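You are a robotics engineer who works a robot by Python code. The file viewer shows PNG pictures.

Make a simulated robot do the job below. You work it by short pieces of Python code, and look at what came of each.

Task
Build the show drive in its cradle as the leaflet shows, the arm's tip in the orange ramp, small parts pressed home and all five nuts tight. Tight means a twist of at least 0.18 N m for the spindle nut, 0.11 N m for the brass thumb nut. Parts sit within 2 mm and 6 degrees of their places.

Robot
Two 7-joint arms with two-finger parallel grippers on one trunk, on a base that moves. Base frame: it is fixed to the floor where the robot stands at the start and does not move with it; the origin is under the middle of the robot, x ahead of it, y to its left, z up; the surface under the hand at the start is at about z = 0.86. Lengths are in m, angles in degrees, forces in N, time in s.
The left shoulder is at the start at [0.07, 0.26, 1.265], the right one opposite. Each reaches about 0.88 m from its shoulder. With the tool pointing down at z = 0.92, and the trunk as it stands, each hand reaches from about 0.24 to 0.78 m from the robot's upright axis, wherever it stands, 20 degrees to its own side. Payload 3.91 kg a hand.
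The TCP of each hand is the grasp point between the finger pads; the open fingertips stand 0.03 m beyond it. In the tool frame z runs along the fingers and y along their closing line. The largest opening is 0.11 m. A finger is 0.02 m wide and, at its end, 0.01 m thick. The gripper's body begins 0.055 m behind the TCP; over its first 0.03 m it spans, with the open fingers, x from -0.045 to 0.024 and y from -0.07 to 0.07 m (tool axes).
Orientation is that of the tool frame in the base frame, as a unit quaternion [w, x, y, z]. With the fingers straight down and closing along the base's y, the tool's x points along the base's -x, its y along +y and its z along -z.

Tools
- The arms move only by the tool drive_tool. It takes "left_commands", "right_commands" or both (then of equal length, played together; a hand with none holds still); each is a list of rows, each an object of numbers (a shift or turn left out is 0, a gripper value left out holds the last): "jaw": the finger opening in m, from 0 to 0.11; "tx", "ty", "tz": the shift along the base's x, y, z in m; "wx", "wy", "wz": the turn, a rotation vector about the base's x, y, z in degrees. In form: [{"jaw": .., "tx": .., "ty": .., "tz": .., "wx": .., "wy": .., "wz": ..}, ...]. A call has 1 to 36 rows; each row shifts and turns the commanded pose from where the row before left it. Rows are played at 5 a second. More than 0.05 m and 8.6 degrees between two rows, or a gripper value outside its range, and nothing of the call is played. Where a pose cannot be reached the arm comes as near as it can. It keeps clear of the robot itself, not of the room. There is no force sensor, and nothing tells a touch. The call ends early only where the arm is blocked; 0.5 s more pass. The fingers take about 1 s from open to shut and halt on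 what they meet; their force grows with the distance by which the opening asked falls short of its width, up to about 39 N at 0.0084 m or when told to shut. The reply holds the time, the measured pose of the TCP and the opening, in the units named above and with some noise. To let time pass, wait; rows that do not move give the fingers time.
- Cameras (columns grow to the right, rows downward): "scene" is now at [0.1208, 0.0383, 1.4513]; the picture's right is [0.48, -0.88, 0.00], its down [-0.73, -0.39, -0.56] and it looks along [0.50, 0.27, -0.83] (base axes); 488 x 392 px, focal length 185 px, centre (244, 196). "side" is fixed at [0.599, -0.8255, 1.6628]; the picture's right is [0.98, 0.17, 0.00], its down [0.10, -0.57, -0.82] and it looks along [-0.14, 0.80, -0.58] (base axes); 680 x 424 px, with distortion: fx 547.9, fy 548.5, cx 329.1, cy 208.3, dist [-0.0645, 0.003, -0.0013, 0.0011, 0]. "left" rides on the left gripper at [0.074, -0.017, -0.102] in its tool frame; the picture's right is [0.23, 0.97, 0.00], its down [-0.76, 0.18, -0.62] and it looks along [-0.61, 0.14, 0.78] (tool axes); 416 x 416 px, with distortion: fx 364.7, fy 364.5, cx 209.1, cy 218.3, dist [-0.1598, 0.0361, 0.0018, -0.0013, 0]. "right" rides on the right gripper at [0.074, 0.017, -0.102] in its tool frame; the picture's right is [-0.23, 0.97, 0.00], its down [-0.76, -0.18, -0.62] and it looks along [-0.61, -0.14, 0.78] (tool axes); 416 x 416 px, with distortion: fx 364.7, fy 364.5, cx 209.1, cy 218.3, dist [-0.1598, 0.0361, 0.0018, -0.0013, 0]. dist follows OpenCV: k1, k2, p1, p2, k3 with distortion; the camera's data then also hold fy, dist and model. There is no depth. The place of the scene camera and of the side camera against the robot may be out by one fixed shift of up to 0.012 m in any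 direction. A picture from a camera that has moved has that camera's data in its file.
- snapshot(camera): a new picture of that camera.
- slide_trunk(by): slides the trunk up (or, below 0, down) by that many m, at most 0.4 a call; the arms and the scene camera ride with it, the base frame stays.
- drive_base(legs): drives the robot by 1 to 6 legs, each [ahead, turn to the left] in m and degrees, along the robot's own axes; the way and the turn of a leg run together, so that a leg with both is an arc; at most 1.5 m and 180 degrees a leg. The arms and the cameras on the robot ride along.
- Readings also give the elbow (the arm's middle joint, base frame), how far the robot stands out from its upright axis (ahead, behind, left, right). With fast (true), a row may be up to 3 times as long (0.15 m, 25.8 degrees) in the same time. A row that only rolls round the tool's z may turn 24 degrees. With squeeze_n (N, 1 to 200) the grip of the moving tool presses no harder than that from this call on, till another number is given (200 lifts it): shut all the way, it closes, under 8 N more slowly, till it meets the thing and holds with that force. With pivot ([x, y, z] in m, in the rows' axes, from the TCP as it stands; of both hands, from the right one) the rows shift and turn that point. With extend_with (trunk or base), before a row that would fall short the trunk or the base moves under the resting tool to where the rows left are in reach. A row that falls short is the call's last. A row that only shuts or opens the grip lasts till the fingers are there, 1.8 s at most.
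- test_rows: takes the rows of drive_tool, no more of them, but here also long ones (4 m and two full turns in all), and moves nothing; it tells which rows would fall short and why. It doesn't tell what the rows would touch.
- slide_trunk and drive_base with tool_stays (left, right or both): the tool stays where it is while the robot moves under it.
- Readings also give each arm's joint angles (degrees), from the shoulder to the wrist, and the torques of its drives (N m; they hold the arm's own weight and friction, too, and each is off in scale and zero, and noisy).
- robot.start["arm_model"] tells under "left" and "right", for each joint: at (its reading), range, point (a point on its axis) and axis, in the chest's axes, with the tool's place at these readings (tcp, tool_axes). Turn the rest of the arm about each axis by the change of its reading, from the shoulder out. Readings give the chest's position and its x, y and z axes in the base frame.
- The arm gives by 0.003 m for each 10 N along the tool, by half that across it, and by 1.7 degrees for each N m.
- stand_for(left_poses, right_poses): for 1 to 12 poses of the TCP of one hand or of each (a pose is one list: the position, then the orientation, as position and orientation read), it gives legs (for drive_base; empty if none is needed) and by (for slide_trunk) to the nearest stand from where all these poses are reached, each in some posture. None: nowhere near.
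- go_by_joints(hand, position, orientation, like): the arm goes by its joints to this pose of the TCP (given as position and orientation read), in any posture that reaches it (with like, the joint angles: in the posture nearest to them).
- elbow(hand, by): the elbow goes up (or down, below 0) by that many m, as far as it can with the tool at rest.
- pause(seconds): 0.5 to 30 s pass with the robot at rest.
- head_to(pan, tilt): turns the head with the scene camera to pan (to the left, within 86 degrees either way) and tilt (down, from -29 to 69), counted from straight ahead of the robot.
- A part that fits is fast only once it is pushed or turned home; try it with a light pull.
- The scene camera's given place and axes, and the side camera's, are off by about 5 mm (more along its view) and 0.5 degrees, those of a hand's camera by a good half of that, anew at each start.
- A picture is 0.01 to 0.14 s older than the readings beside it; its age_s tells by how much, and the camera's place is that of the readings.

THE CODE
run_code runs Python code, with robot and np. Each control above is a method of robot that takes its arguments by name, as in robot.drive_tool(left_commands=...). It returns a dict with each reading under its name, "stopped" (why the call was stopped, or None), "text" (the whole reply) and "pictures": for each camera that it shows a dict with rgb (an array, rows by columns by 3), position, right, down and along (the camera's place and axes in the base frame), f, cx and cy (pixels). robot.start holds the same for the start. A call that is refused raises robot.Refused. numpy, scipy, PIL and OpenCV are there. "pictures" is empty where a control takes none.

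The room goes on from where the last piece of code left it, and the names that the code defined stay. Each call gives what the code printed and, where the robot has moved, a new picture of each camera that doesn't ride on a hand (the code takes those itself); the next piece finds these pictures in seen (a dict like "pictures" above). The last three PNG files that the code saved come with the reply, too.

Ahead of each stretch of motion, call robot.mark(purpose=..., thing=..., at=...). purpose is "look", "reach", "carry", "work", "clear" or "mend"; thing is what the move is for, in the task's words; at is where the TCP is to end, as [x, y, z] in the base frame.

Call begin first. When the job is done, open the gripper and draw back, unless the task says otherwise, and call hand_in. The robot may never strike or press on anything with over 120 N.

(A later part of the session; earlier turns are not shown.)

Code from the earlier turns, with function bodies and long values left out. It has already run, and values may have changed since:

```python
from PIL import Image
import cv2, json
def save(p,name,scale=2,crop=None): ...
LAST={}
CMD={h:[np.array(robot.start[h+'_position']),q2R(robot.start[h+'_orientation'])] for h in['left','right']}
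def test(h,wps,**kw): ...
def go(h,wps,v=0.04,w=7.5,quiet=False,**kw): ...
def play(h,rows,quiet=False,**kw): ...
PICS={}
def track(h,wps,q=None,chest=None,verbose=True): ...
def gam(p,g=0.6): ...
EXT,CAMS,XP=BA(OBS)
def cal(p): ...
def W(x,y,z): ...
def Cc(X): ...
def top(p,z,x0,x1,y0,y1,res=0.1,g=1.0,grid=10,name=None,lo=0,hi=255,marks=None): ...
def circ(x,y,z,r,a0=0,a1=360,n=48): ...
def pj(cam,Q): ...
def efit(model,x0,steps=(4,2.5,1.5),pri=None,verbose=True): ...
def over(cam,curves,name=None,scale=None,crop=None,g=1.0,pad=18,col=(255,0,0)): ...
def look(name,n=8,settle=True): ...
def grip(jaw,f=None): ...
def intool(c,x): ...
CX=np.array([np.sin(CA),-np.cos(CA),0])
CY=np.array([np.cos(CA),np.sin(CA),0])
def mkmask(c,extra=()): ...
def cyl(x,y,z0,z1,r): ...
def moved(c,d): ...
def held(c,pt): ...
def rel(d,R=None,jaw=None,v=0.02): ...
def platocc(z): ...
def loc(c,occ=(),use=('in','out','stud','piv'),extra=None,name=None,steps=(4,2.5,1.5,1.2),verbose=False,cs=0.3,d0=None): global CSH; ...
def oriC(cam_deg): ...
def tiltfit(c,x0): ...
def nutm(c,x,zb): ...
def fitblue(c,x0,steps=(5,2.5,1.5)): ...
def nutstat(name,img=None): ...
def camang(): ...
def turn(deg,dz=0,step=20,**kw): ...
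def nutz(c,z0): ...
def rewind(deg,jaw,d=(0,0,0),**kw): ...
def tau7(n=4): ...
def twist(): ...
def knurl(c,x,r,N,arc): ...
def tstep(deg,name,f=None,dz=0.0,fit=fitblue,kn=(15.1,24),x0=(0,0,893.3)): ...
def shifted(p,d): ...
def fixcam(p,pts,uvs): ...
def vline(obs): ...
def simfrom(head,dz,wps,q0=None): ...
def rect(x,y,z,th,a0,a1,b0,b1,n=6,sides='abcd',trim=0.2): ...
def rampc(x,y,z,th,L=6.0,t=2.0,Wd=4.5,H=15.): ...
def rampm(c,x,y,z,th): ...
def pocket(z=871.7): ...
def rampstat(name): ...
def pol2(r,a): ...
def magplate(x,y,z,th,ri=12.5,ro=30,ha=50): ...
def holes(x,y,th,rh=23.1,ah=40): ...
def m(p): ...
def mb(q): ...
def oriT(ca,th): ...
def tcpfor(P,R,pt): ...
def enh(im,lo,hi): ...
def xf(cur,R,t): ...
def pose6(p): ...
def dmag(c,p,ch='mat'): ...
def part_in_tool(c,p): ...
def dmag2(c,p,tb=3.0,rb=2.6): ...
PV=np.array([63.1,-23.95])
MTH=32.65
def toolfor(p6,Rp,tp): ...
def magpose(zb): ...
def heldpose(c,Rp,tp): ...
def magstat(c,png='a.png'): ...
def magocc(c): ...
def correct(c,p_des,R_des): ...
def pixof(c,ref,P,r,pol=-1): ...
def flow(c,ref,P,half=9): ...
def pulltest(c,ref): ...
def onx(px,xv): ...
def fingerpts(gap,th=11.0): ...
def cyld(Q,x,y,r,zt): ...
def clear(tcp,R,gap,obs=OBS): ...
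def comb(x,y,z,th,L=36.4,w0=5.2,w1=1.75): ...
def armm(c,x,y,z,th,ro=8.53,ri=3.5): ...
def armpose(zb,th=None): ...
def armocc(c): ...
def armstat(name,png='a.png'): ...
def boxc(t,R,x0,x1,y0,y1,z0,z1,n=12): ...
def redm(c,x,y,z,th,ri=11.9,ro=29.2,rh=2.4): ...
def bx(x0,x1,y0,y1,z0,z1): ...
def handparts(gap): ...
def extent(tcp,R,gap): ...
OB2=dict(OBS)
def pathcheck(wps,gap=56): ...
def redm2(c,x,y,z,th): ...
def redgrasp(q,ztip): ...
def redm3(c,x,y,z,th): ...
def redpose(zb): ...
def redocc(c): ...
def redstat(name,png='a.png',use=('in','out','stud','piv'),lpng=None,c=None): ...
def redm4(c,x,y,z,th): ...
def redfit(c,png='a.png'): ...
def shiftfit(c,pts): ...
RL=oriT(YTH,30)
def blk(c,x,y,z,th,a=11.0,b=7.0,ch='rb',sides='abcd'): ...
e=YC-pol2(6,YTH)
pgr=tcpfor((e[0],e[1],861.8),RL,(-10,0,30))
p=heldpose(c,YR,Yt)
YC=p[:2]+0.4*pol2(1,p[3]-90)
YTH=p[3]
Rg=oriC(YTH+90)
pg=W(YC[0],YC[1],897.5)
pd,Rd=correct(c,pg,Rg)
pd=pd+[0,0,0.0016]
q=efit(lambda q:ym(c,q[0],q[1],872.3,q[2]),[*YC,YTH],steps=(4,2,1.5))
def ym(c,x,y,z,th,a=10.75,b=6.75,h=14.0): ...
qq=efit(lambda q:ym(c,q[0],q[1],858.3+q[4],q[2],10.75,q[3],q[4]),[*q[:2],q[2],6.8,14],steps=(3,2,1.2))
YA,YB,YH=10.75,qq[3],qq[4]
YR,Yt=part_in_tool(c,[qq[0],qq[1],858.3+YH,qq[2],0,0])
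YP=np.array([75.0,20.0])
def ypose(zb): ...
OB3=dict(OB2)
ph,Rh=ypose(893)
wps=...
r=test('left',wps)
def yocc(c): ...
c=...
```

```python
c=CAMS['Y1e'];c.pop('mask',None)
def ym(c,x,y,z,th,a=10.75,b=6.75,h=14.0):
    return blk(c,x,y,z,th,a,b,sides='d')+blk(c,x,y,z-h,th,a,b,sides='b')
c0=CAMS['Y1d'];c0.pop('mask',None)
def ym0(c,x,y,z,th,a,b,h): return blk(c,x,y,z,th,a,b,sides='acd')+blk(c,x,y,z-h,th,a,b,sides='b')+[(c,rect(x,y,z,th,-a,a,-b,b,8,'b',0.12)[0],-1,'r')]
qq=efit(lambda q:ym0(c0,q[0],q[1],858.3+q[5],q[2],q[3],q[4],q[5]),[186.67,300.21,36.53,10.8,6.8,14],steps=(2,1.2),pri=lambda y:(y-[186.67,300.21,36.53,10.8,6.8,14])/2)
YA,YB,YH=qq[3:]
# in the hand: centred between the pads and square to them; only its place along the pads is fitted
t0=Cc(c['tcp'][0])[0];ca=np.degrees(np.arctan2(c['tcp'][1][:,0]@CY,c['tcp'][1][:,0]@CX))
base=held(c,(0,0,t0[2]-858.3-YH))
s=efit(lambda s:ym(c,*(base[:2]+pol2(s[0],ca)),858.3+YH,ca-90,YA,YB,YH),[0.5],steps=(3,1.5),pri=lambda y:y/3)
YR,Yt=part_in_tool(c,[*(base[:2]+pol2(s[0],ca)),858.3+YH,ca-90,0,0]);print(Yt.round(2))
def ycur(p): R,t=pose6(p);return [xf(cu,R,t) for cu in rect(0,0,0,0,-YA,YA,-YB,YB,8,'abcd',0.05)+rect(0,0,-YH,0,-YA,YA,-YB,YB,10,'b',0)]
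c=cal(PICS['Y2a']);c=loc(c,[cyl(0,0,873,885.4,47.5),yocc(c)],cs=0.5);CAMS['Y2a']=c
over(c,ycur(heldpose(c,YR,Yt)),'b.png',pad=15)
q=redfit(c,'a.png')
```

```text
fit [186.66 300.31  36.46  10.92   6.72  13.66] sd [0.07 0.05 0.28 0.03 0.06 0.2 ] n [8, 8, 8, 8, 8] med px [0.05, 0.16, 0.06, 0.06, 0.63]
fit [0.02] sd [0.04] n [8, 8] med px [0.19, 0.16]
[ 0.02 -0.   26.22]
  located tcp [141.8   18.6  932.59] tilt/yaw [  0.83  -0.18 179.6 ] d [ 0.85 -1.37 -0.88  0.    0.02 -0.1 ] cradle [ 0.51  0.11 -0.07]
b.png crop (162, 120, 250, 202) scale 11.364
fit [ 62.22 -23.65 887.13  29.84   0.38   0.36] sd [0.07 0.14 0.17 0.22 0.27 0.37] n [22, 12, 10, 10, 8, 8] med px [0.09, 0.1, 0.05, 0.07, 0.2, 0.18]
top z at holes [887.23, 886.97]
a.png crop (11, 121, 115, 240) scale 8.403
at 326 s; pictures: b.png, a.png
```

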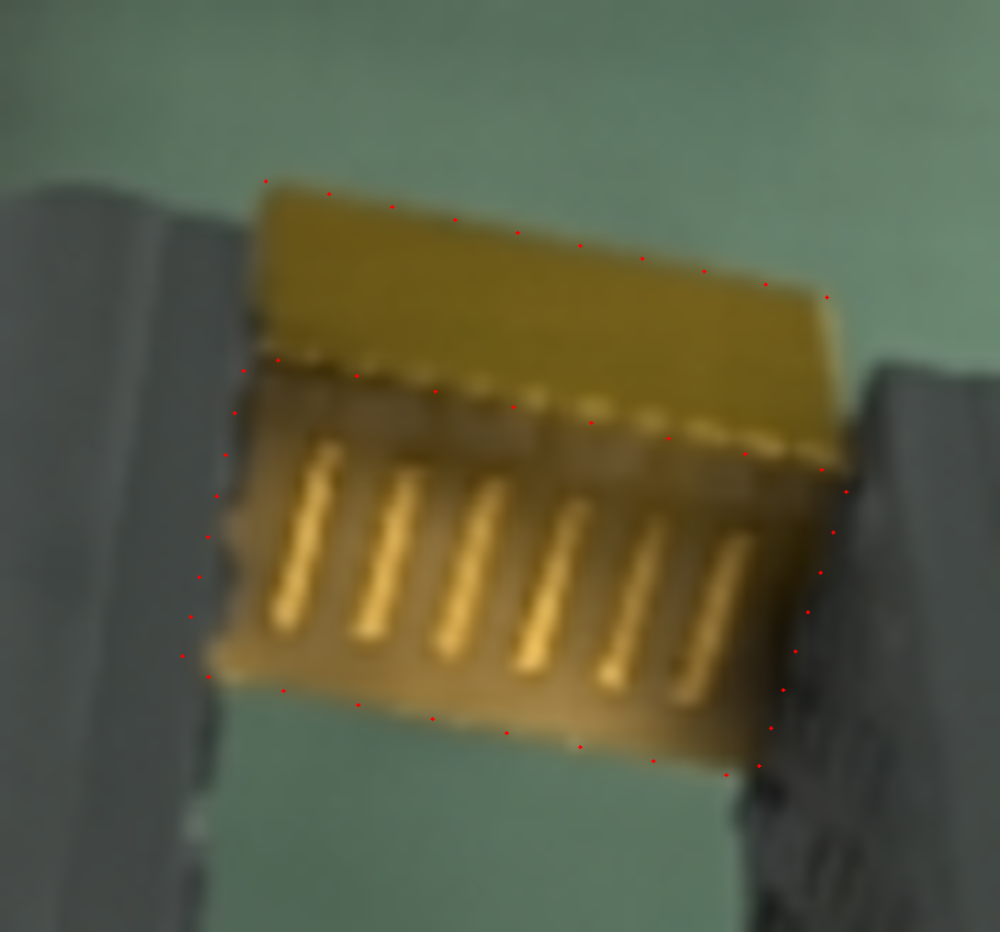

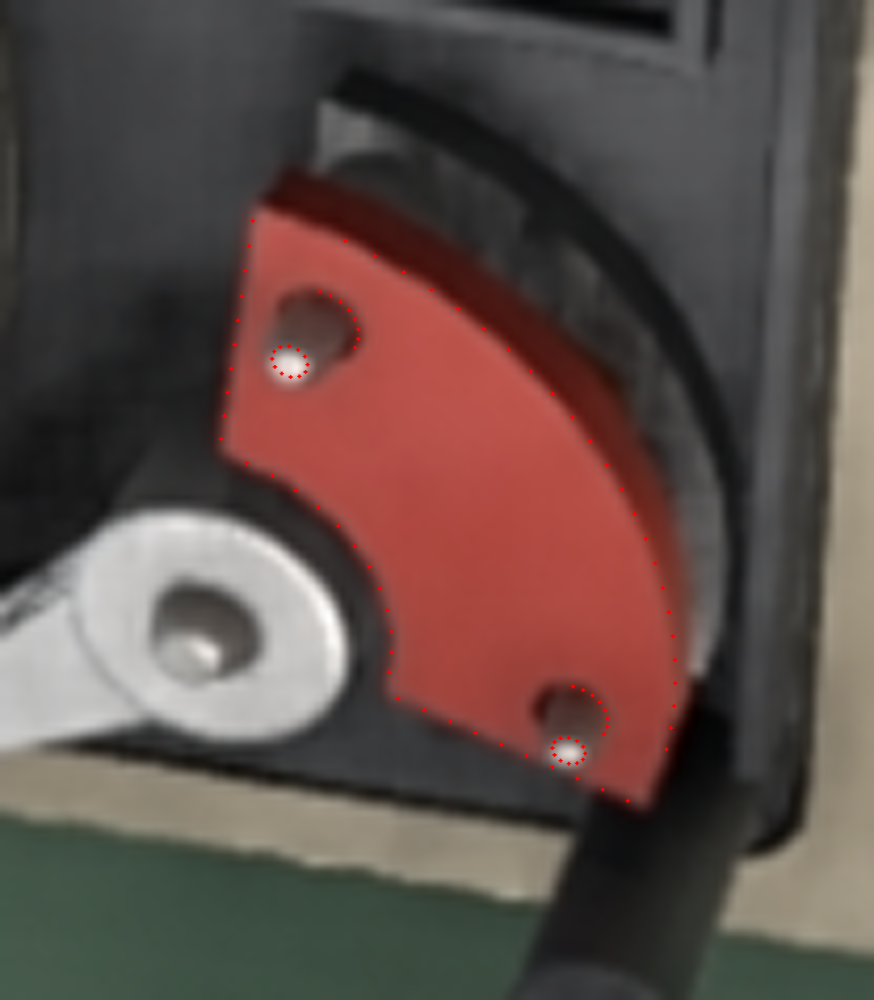

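```python
def thick(c,x,y,z,th,a0,a1,pol,ch,ro=29.2,pt=-1,cht='r'):
    cc=dict(c);cc.pop('mask',None)
    r=efit(lambda r:[(cc,circ(x,y,z,r[0],th+a0,th+a1,20),pt,cht)],[ro],steps=(2,1.2),verbose=False)[0]
    t=efit(lambda t:[(cc,circ(x,y,z-t[0],r,th+a0,th+a1,20),pol,ch)],[4.3],steps=(2.5,1.2),verbose=False)[0];return round(r,2),round(t,2)
print('red U1f',thick(CAMS['U1f'],154.0,285.69,862.62,75.75,-10,40,1,'mat'),'U1e',thick(CAMS['U1e'],154.71,286.33,862.31,76.07,-10,40,1,'mat'))
print('red Y2a',thick(CAMS['Y2a'],62.22,-23.65,887.13,29.84,10,45,-1,'rg'))
cc=CAMS['Y2a'];ims=[]
for z in(869.5,873.5,874.5):
    ims.append(top(cc,z,60,97,-28,12,res=0.09,grid=5,g=0.55,marks=[circ(*PV,z,29.2,MTH-50,MTH+50,60)[0]])[:440,:410])
Image.fromarray(np.hstack(ims)).save('a.png')
save(gam(CAMS['M1d'],0.5),'b.png',9,crop=(195,85,300,175))
print('dark M1d',thick(CAMS['M1d'],282.78,373.48,862.2,136.6,-45,0,1,'g',29.33))
```

```text
red U1f (np.float64(29.18), np.float64(4.72)) U1e (np.float64(29.17), np.float64(4.76))
red Y2a (np.float64(29.17), np.float64(4.82))
dark M1d (np.float64(29.32), np.float64(4.49))
at 326 s; pictures: a.png, b.png
```

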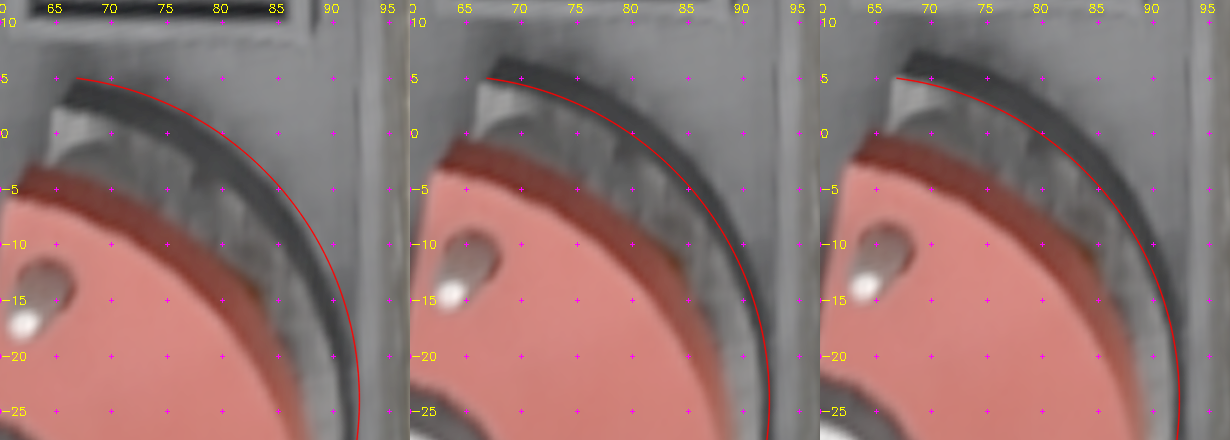

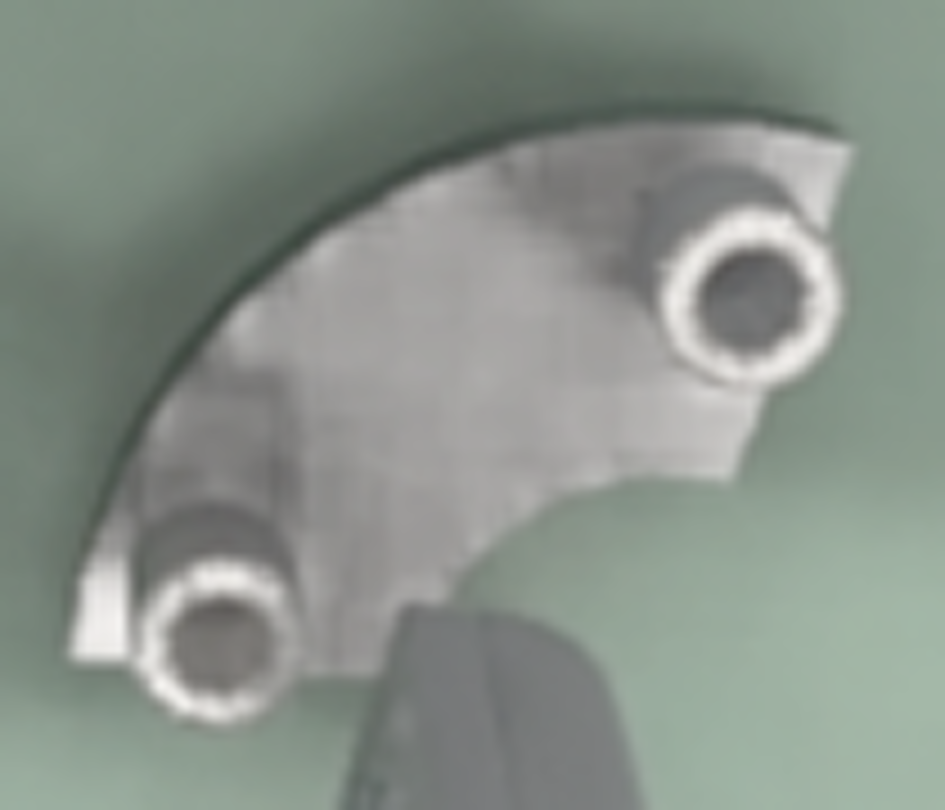

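```python
c=CAMS['Y2a'];print(clear(*ypose(869.5),25,OB3))
p1,R1=correct(c,*ypose(891));p2,R2=correct(c,*ypose(875.8))
wps=[(p1+0.002*CX,R1,None,0.022),(p1-[0,0,0.003],R1,None,0.005),(p2,R2,None,0.005)]
track('left',wps)
assert np.linalg.norm(Cc(p2)[0][:2]-YP)<3
def ystat(name,png='a.png'):
    c=look(name);c=loc(c,[cyl(0,0,873,885.4,47.5),yocc(c)],cs=0.5);CAMS[name]=c;p=heldpose(c,YR,Yt);R,t=pose6(p);b=R@[0,0,-YH]+t
    print('  bottom-pocket',(b[:2]-YP).round(2),'z %.2f'%b[2],'yaw/tilt',p[3:].round(2),'tau',LAST['left_joint torques'])
    over(c,ycur(p)+rect(*YP,872.5,0,-11.55,11.55,-7.6,7.6,12,'abcd',0),png,pad=22,g=0.6);return c,p
robot.mark(purpose="carry",thing="yellow connector",at=list(map(float,ypose(869.5)[0])))
go('left',wps)
c,p=ystat('Y2b');save(c,'b.png',3,crop=(0,0,416,300))
```

```text
{'platter': 4.2, 'pinA': 12.4, 'pinB': 34.6, 'bossA': 10.2, 'bossB': 32.4, 'post': 48.8, 'stud': 51.5, 'post2': 8.8, 'stud2': 11.4, 'ramp': 46.8, 'hub': 25.3, 'redA': 5.7}
[0.39  0.035 0.933] True [  64.   59. -108.  128.  -64.  -34.   -7.] max elbow v 0.25
[0.39  0.037 0.93 ] True [  63.   60. -108.  127.  -63.  -35.   -8.] max elbow v 0.252
[0.39  0.037 0.918] True [  61.   59. -108.  125.  -61.  -35.  -11.] max elbow v 0.251
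left t=327.4 pos [0.3587 0.1612 0.9174] err mm [ 1.9 -0.7 -0.4] rot err [-0.41 -0.28 -0.01] gap 0.0209 q [61.8, 59.3, -108.4, 125.0, -59.6, -35.4, -11.5] tau [12.82, 7.1, 3.44, 3.21, 0.04, -0.07, -0.02]
Y2b tcp(chassis mm) [ 73.2  21.  916.4] vs cmd [ 0.7 -0.4  0.4] rot [-0.46 -0.32 -0.04] gap 0.0209 elbow v 0.251
  located tcp [ 75.03  20.55 915.16] tilt/yaw [   0.45    0.01 -179.96] d [ 1.83 -0.41 -1.22 -0.06  0.08 -0.08] cradle [ 0.26  0.14 -0.14]
  bottom-pocket [0.26 0.56] z 875.28 yaw/tilt [ 0.04  0.18 -0.14] tau [12.42, 6.95, 3.31, 2.92, 0.11, -0.01, -0.06]
a.png crop (155, 109, 257, 209) scale 9.804
at 328 s; pictures: scene, side, a.png, b.png
```

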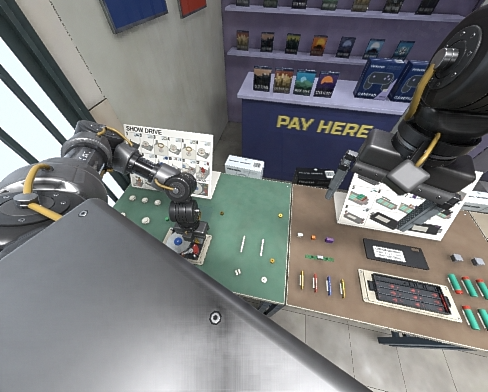

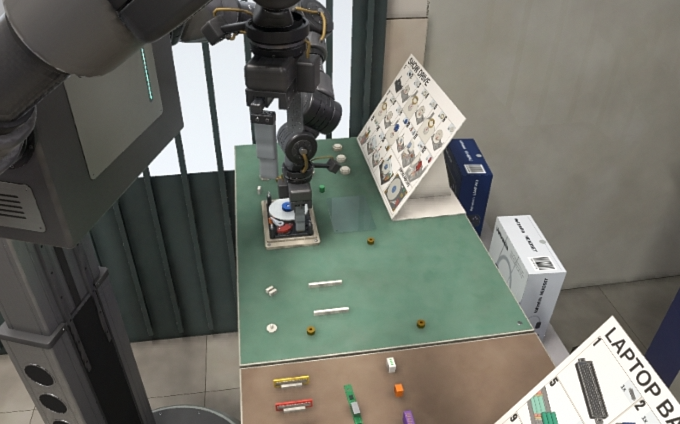

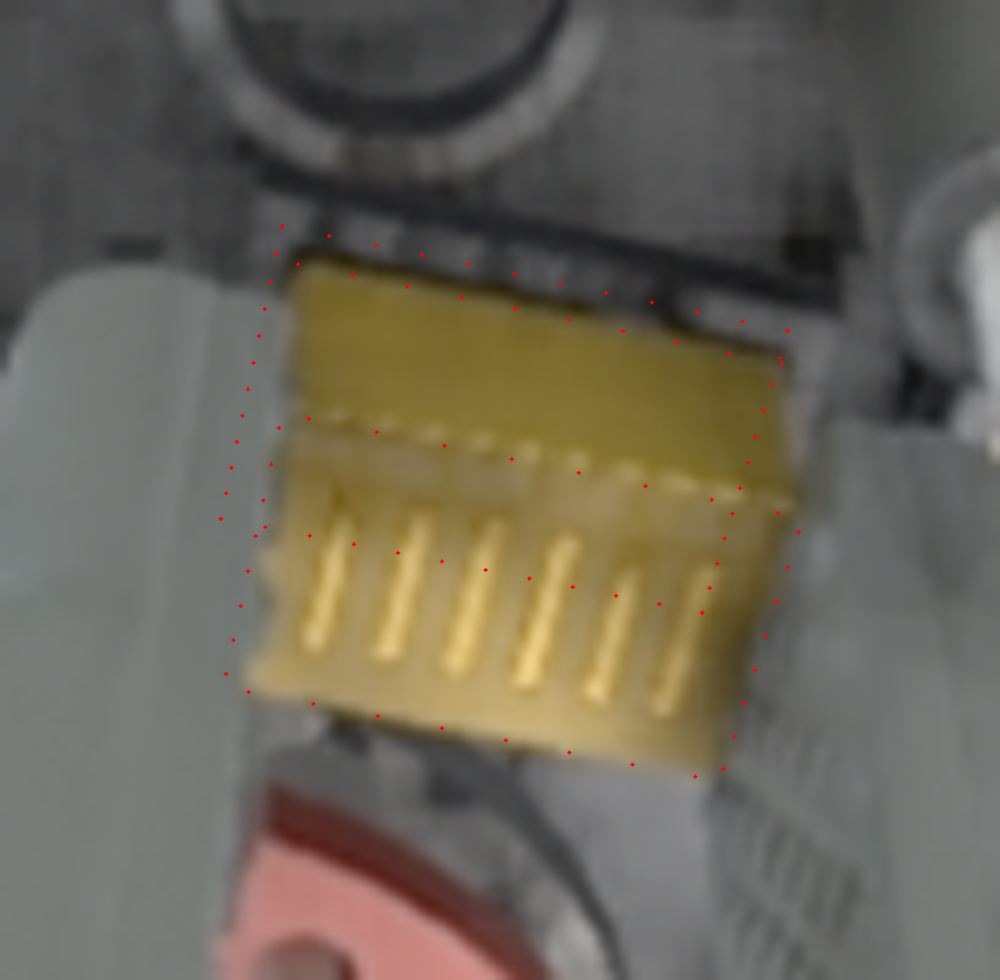

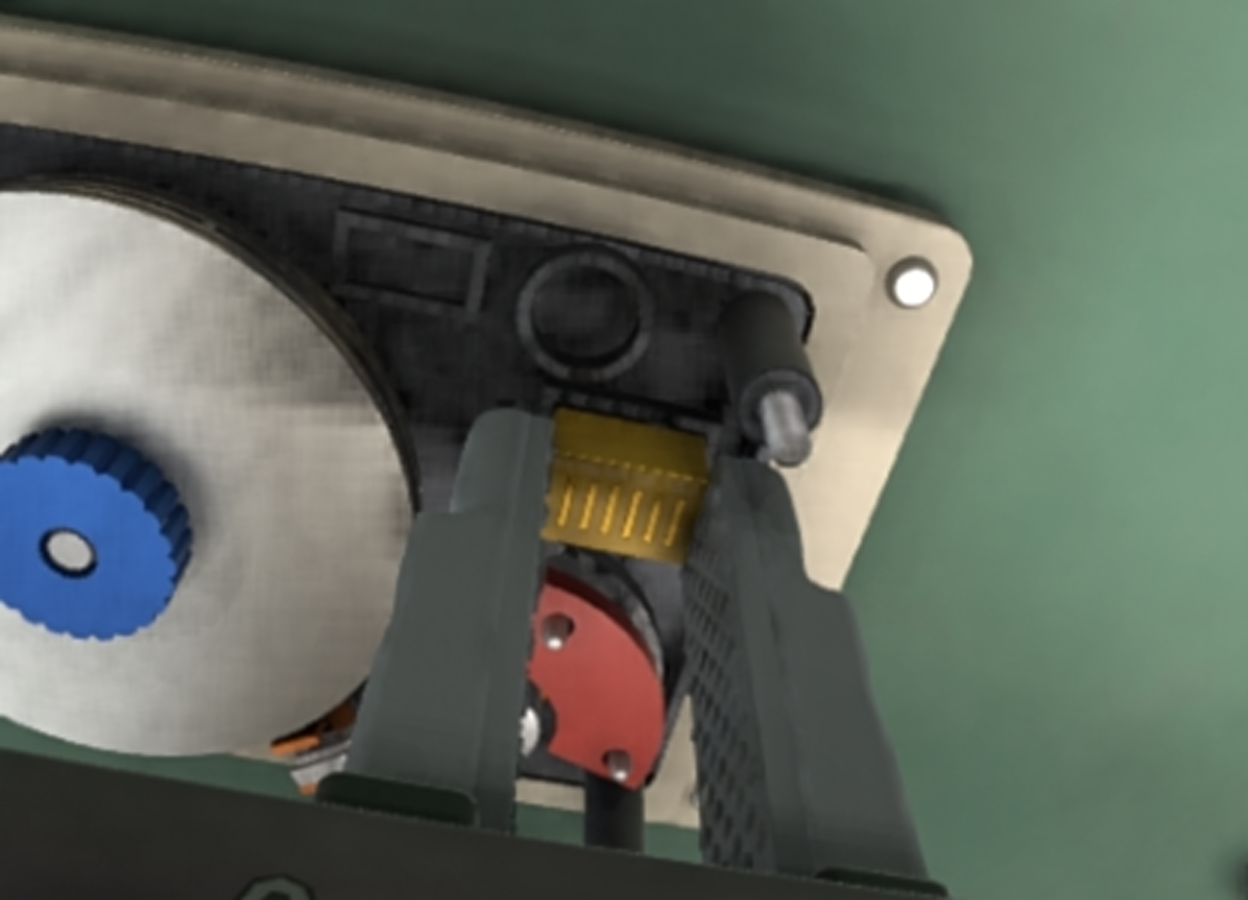

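```python
robot.mark(purpose="work",thing="yellow connector",at=list(map(float,ypose(869.5)[0])))
go('left',[rel((0,-0.2,-2),v=0.002),rel((0,-0.2,-6.3),v=0.0022)])
c,p=ystat('Y2c')
```

```text
left t=329.1 pos [0.3582 0.1613 0.9116] err mm [ 1.6 -0.6  0.1] rot err [-0.41 -0.28  0.1 ] gap 0.0209 q [60.8, 59.0, -108.4, 124.0, -58.6, -35.6, -12.4] tau [12.67, 7.53, 3.17, 2.6, -0.13, -0.34, -0.08]
Y2c tcp(chassis mm) [ 72.9  20.3 909.9] vs cmd [ 0.1 -0.3  0.2] rot [-0.51 -0.25  0.02] gap 0.0209 elbow v 0.252
  located tcp [ 75.21  19.7  908.4 ] tilt/yaw [   0.44    0.02 -179.92] d [ 2.27 -0.58 -1.49 -0.01  0.01 -0.09] cradle [ 0.3   0.39 -0.14]
  bottom-pocket [ 0.44 -0.29] z 868.51 yaw/tilt [ 0.08  0.19 -0.13] tau [12.44, 8.14, 2.9, 2.64, -0.16, -0.4, -0.1]
a.png crop (154, 113, 258, 209) scale 9.615
at 330 s; pictures: scene, side, a.png
```

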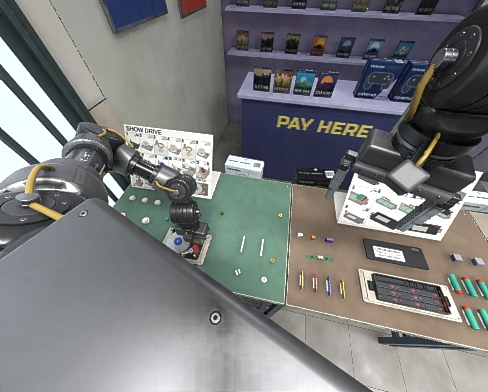

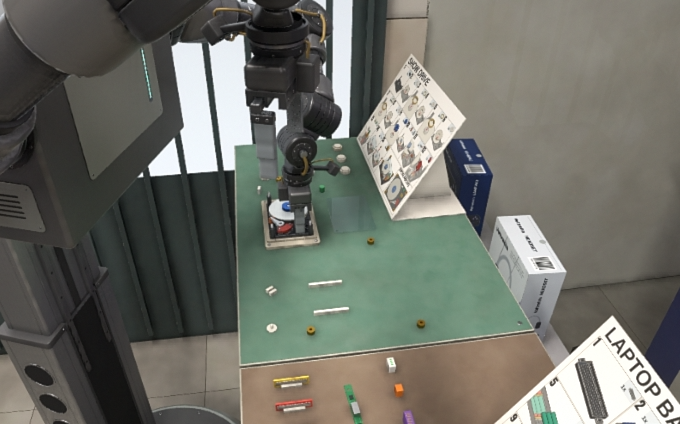

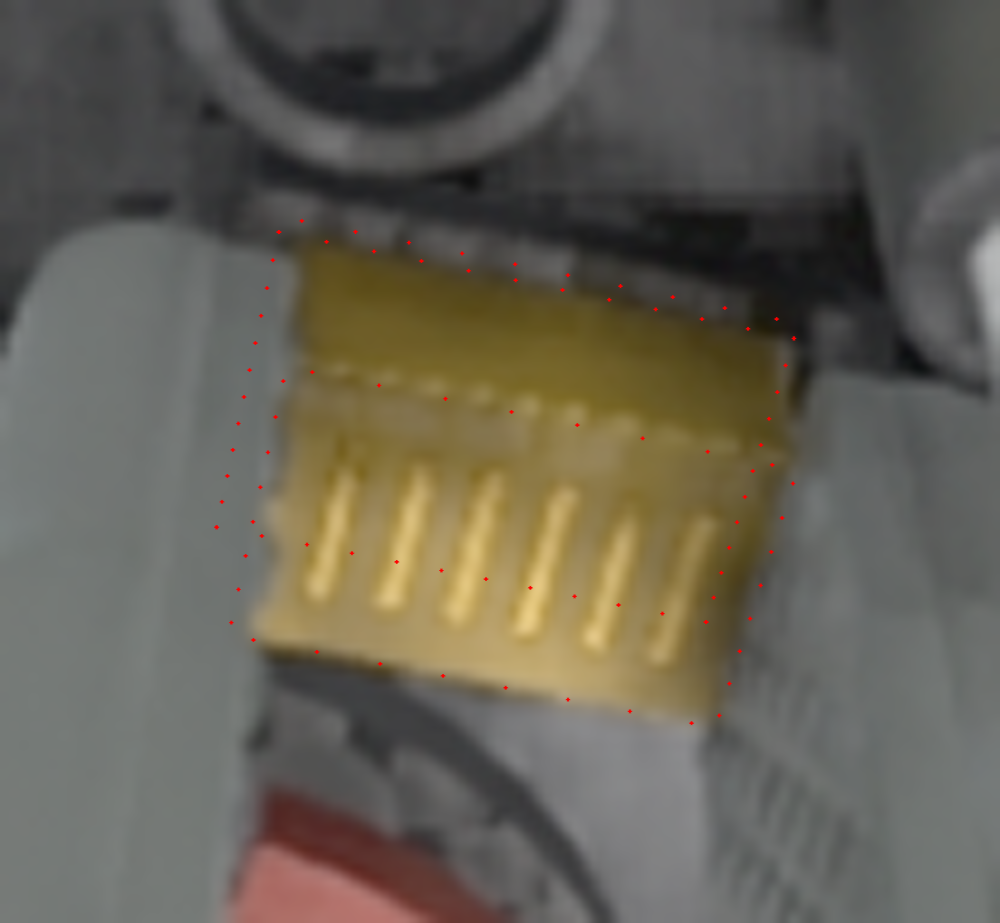

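```python
go('left',[rel((0,0,-5.0),v=0.002)])
c,p=ystat('Y2d','b.png');e0=(c['tcp'][0]-CMD['left'][0])[2]*1e3;raw=cal(PICS['Y2d']);over_=(raw['tcp'][0]-CMD['left'][0])[2]*1e3;print('overtravel',over_)
go('left',[rel((0,0,over_+2.6),v=0.0025)])
c=look('Y2e')
def pulltest(c,ref,pts):
    for nm,Q in pts:
        try: f=flow(c,ref,Q,7);print(nm,np.array(f[0]),f[1],'per mm slide',(pj(ref,np.array([Q])-[0,0,1.0])-pj(ref,np.array([Q],float)))[0].round(2))
        except Exception as e: print(nm,'-')
pulltest(c,CAMS['Y2d'],[('pin A',(70.3,-2.1,890)),('pin B',(86,-26.5,890)),('stud far',(89,44,905)),('spindle',(0,0,893)),('ring',(65,33,873.5)),('cradle screw far',(109.7,53.8,867)),('cradle corner',(103,57,870)),('connector',(75,20,883))])
Image.fromarray(np.hstack([cv2.resize(gam(k,0.7)[70:270,165:325],None,fx=4,fy=4,interpolation=cv2.INTER_CUBIC) for k in(CAMS['Y2d'],c)])).save('a.png')
```

```text
left t=330.4 pos [0.3581 0.1613 0.9116] err mm [ 1.5 -0.6  5.1] rot err [-0.51 -0.41  0.1 ] gap 0.0209 q [60.7, 59.2, -108.3, 123.9, -58.4, -35.7, -12.8] tau [9.35, 7.35, 1.57, 1.09, -0.21, -0.15, -0.11]
Y2d tcp(chassis mm) [ 73.2  20.3 910.2] vs cmd [ 0.2 -0.6  5.5] rot [-0.56 -0.4   0.02] gap 0.0209 elbow v 0.251
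  located tcp [ 75.24  19.64 908.37] tilt/yaw [   0.49    0.17 -179.92] d [ 2.03 -0.63 -1.85 -0.01 -0.   -0.1 ] cradle [ 0.4   0.44 -0.17]
  bottom-pocket [ 0.53 -0.25] z 868.48 yaw/tilt [ 0.08  0.32 -0.22] tau [9.88, 7.35, 1.33, 1.29, -0.26, -0.18, -0.07]
b.png crop (153, 113, 257, 209) scale 9.615
overtravel 5.536246115602217
left t=332.0 pos [0.3578 0.1619 0.9145] err mm [ 1.2  0.  -0.1] rot err [-0.6  -0.54 -0.01] gap 0.0209 q [61.0, 59.5, -108.2, 124.6, -58.9, -35.6, -12.4] tau [12.02, 7.89, 2.7, 2.65, -0.39, -0.11, -0.02]
Y2e tcp(chassis mm) [ 72.7  21.1 912.9] vs cmd [0.9 0.2 0.1] rot [-0.52 -0.46 -0.03] gap 0.0209 elbow v 0.252
pin A [ 2.5  -4.25] 0.97 per mm slide [ 0.1  -1.46]
pin B [ 2.25 -4.5 ] 0.98 per mm slide [-0.01 -1.51]
stud far [ 0.5 -5.5] 0.78 per mm slide [-0.4  -1.44]
spindle -
ring [ 0.25 -3.5 ] 0.85 per mm slide [ 0.08 -1.02]
cradle screw far [ 0.5  -1.75] 0.99 per mm slide [-0.56 -0.85]
cradle corner [ 0.5  -1.75] 0.98 per mm slide [-0.52 -0.82]
connector [0. 0.] 0.99 per mm slide [-0.01 -1.26]
at 333 s; pictures: scene, side, b.png, a.png
```

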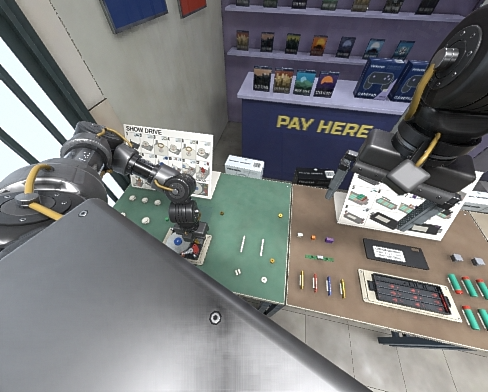

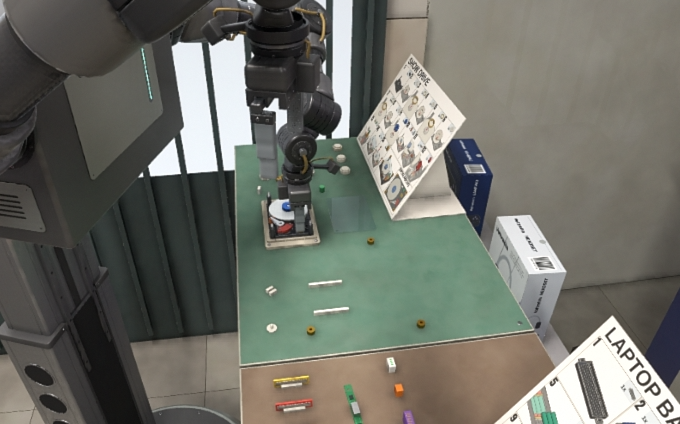

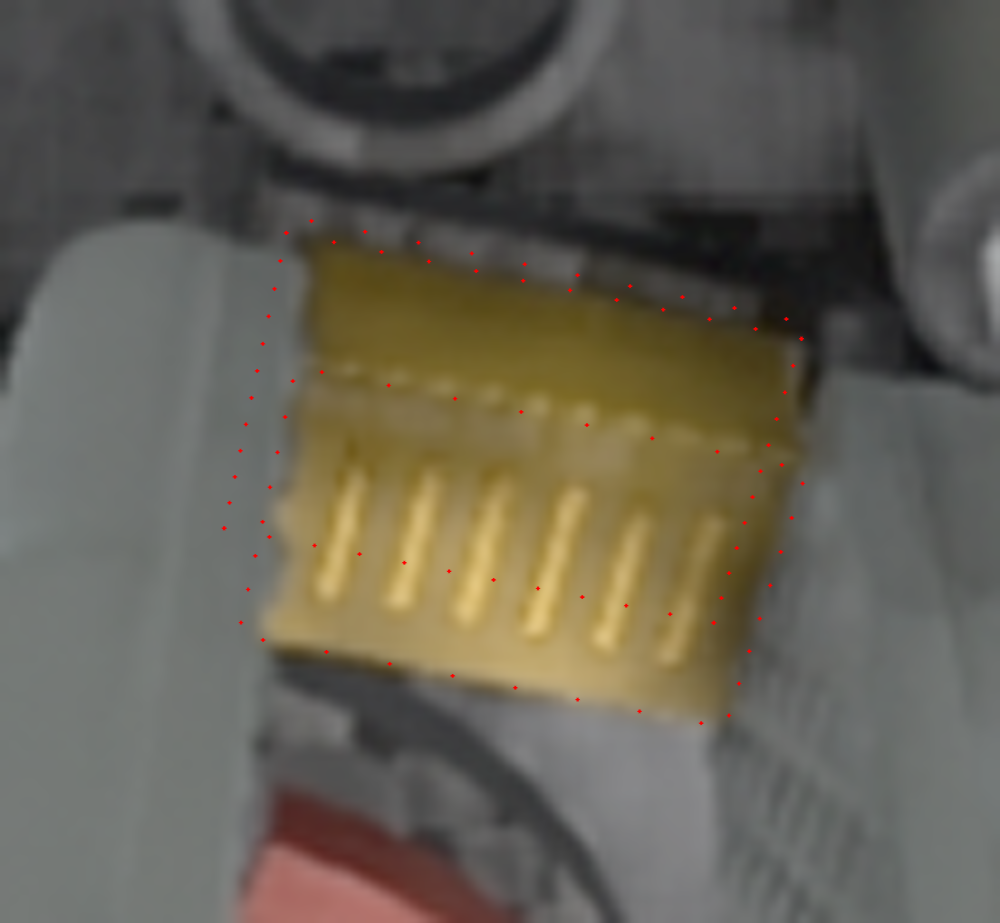

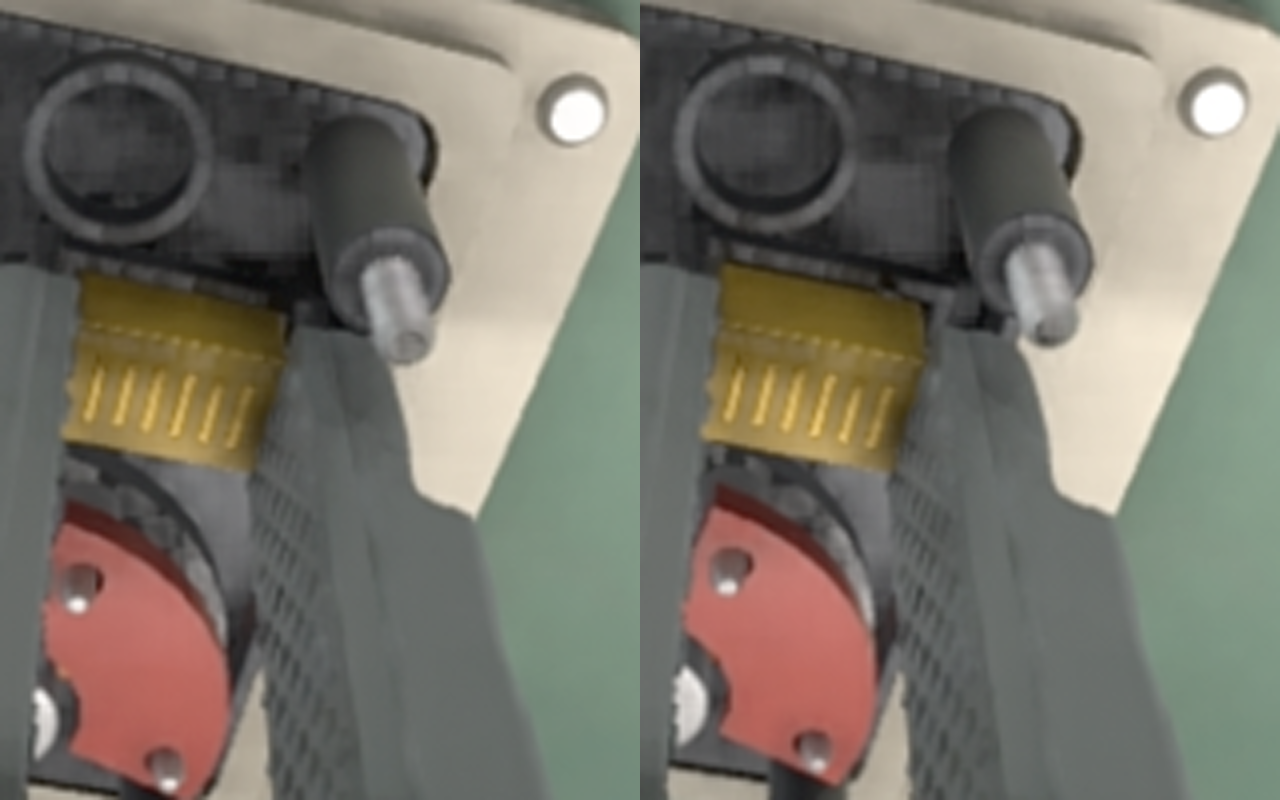

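```python
rows=[]
for z in(874,876.5,879):
    rows.append(np.hstack([top(CAMS[k],z,84,104,-5,25,res=0.08,grid=2,g=0.55,hi=200)[:370,:250] for k in['V2b','N5b','M2d','U2b','Y2a']]))
Image.fromarray(np.vstack(rows)).save('a.png')
for k in['V2b','N5b','M2d','U2b','Y2a']: print(k,Cc(CAMS[k]['position'])[0].round(0))
for k in['Y2c','Y2d']: print(k,PICS[k]['meas'][0])
```

```text
V2b [  -7.   88. 1067.]
N5b [  50.   59. 1019.]
M2d [ 114.   -7. 1023.]
U2b [ 122.   54. 1027.]
Y2a [ 124.   95. 1035.]
Y2c [0.3581 0.1613 0.9116]
Y2d [0.358  0.1613 0.9116]
at 333 s; pictures: a.png
```

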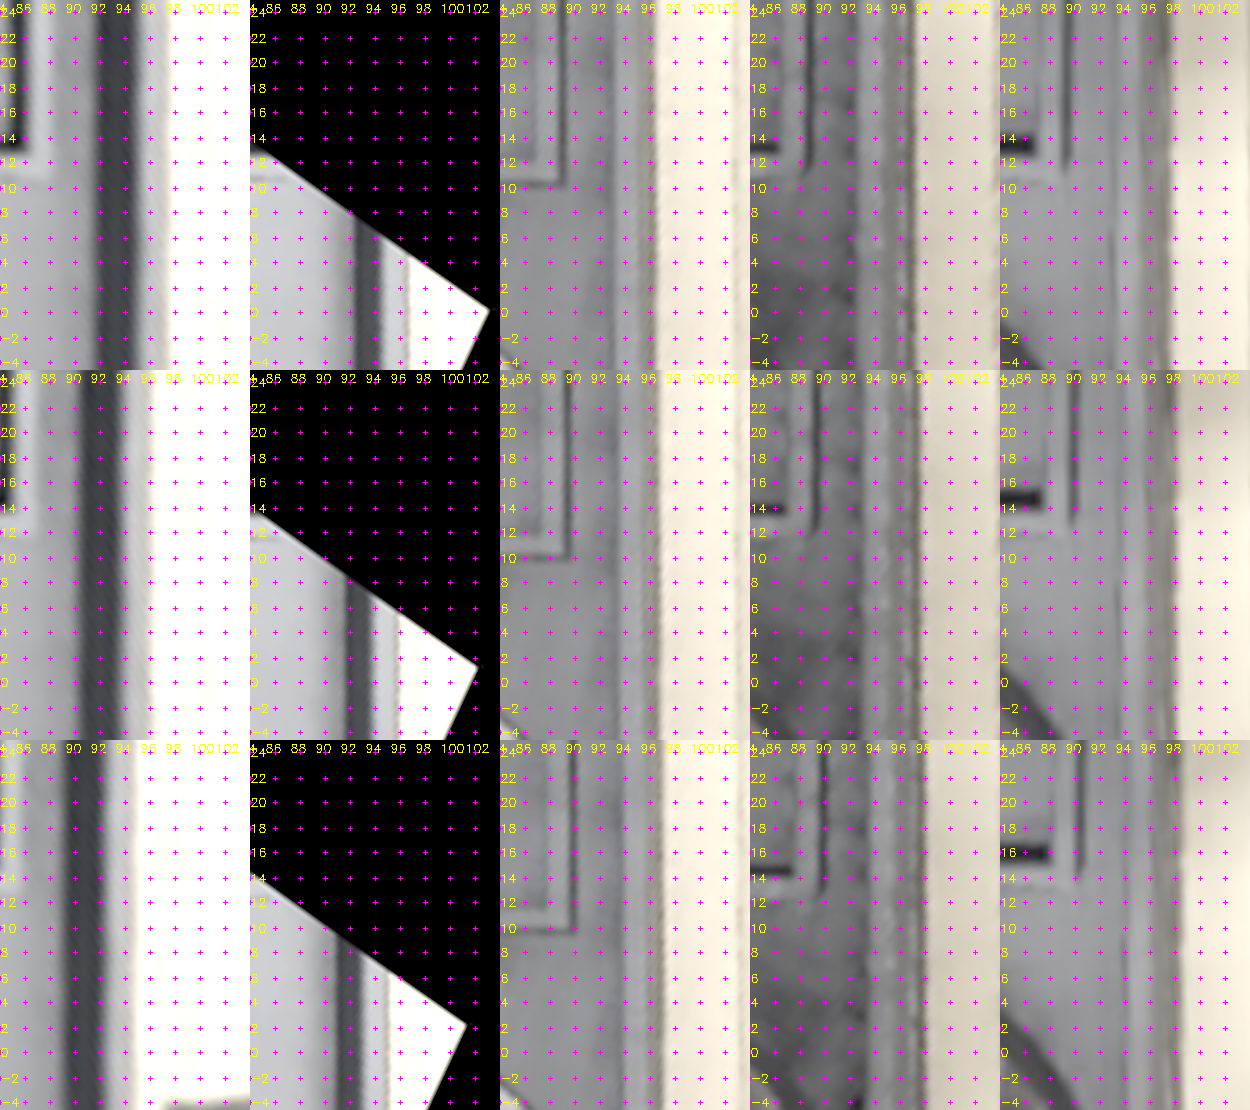

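```python
go('left',[rel((0,0,3),v=0.003)],quiet=True,squeeze_n=38)
c,p=ystat('Y2f','b.png')
R,t=pose6(p);b=R@[0,0,-YH]+t;d=-(b[:2]-YP);d=np.sign(d)*np.maximum(np.abs(d)-0.45,0);print('correction',d)
go('left',[rel((d[0],d[1],-(b[2]-868.5)),v=0.002),rel((d[0],d[1],-(b[2]-868.5)-8.5),v=0.002)])
c,p=ystat('Y2g','b.png');over_=(cal(PICS['Y2g'])['tcp'][0]-CMD['left'][0])[2]*1e3;print('overtravel',over_)
```

```text
Y2f tcp(chassis mm) [ 73.1  20.1 914.5] vs cmd [ 0.  -0.5 -1.4] rot [-0.09 -0.19 -0.08] gap 0.0207 elbow v 0.249
  located tcp [ 73.9   20.26 914.66] tilt/yaw [  0.08  -0.11 179.98] d [ 0.81  0.13  0.2  -0.07  0.08 -0.09] cradle [ 0.32  0.43 -0.19]
  bottom-pocket [-1.14  0.27] z 874.77 yaw/tilt [-0.02  0.18  0.25] tau [11.87, 7.08, 3.24, 2.64, 0.13, -0.04, -0.06]
b.png crop (155, 110, 260, 209) scale 9.524
correction [ 0.69446019 -0.        ]
left t=335.7 pos [0.3566 0.1608 0.9116] err mm [-0.2 -0.4  8.8] rot err [-0.06 -0.34 -0.13] gap 0.0207 q [60.5, 58.8, -108.0, 123.8, -59.2, -35.8, -12.3] tau [6.41, 5.05, 0.37, -0.1, 0.64, 0.17, -0.09]
Y2g tcp(chassis mm) [ 73.1  20.  909.8] vs cmd [-0.3  0.1  8.7] rot [-0.   -0.39 -0.05] gap 0.0207 elbow v 0.249
  located tcp [ 75.7   19.28 907.51] tilt/yaw [ -0.06   0.2  179.98] d [ 2.57 -0.73 -2.25 -0.01 -0.04 -0.12] cradle [ 0.21  0.4  -0.09]
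  bottom-pocket [ 0.63 -0.47] z 867.63 yaw/tilt [-0.02  0.52  0.29] tau [6.75, 5.09, 0.49, 0.17, 0.67, 0.18, -0.08]
b.png crop (153, 113, 257, 209) scale 9.615
overtravel 8.7162549313482
at 336 s; pictures: scene, side, b.png
```

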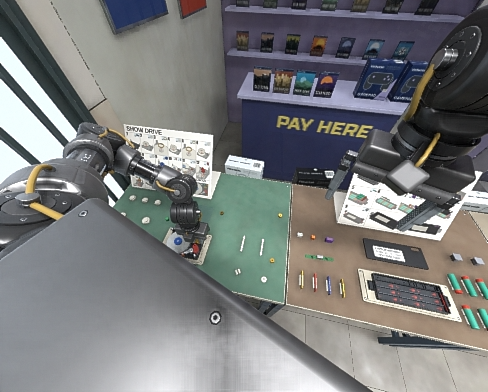

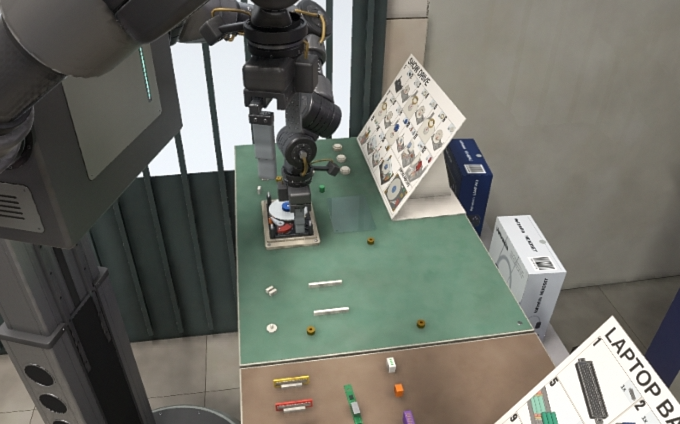

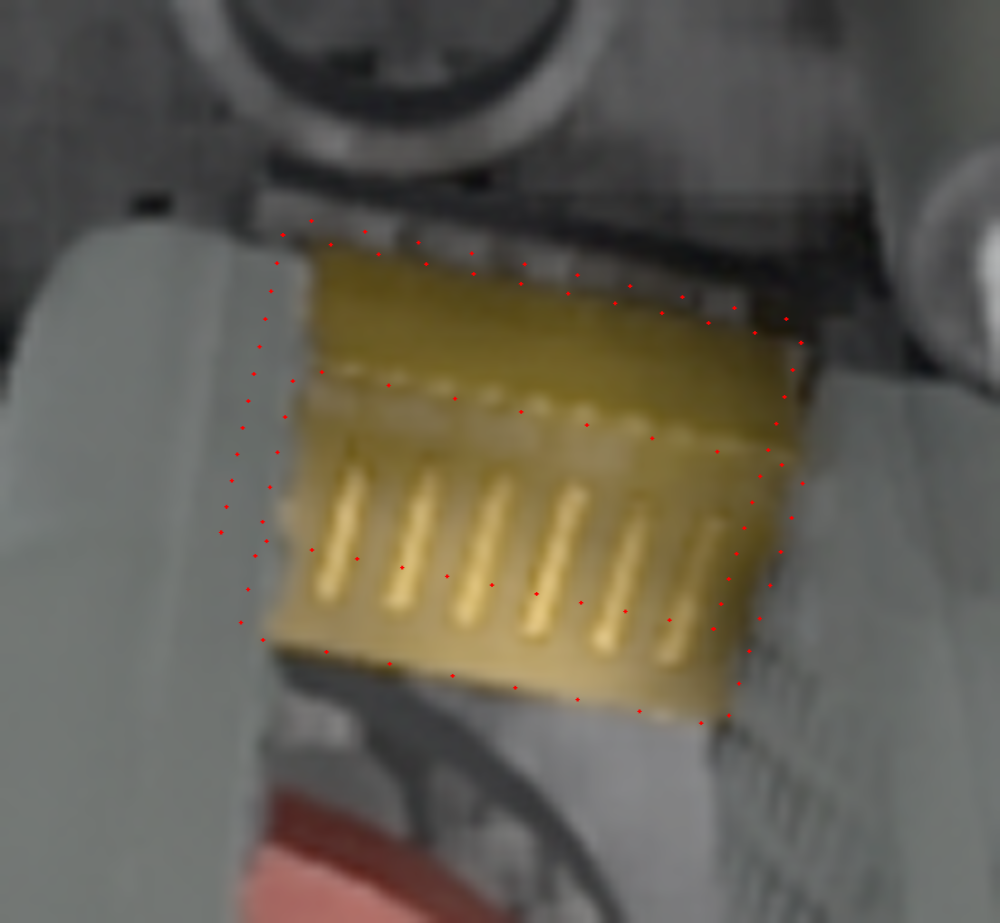

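```python
go('left',[rel((0,0,over_-0.3),v=0.004)],quiet=True)
play('left',[dict(jaw=0.0)],squeeze_n=1,quiet=True)
c0=look('Y2h')
go('left',[rel((0,0,3.0),v=0.001)])
c=look('Y2i')
PT=[('pin A',(70.3,-2.1,890)),('pin B',(86,-26.5,890)),('stud far',(89,44,905)),('ring',(65,33,873.5)),('cradle screw far',(109.7,53.8,867)),('connector',(75,20,883))]
c0=moved(c0,[2,-0.6,-1.8,0,0,0]);pulltest(c,c0,PT)
Image.fromarray(np.hstack([cv2.resize(gam(k,0.7)[70:270,165:325],None,fx=4,fy=4,interpolation=cv2.INTER_CUBIC) for k in(c0,c)])).save('a.png')
```

```text
Y2h tcp(chassis mm) [ 73.2  20.6 909.9] vs cmd [0.3 0.2 0.4] rot [-0.23 -0.26 -0.1 ] gap 0.0217 elbow v 0.249
left t=339.9 pos [0.3586 0.1607 0.9132] err mm [ 1.8 -0.5 -1.1] rot err [-0.28 -0.37 -0.01] gap 0.0217 q [60.6, 59.0, -107.8, 124.2, -59.4, -35.6, -12.1] tau [12.43, 7.03, 3.58, 2.93, -0.02, -0.19, -0.05]
Y2i tcp(chassis mm) [ 74.1  20.6 910.7] vs cmd [ 0.6 -0.7 -1.8] rot [-0.32 -0.28  0.  ] gap 0.0217 elbow v 0.256
pin A [0. 0.] 0.99 per mm slide [ 0.11 -1.47]
pin B [0. 0.] 1.0 per mm slide [-0.   -1.52]
stud far [-1.  0.] 0.98 per mm slide [-0.39 -1.45]
ring [0.5 0. ] 0.98 per mm slide [ 0.1  -1.02]
cradle screw far [-0.5  0. ] 0.99 per mm slide [-0.55 -0.85]
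connector [ 0.   -0.25] 0.99 per mm slide [ 0.   -1.26]
at 340 s; pictures: scene, side, a.png
```

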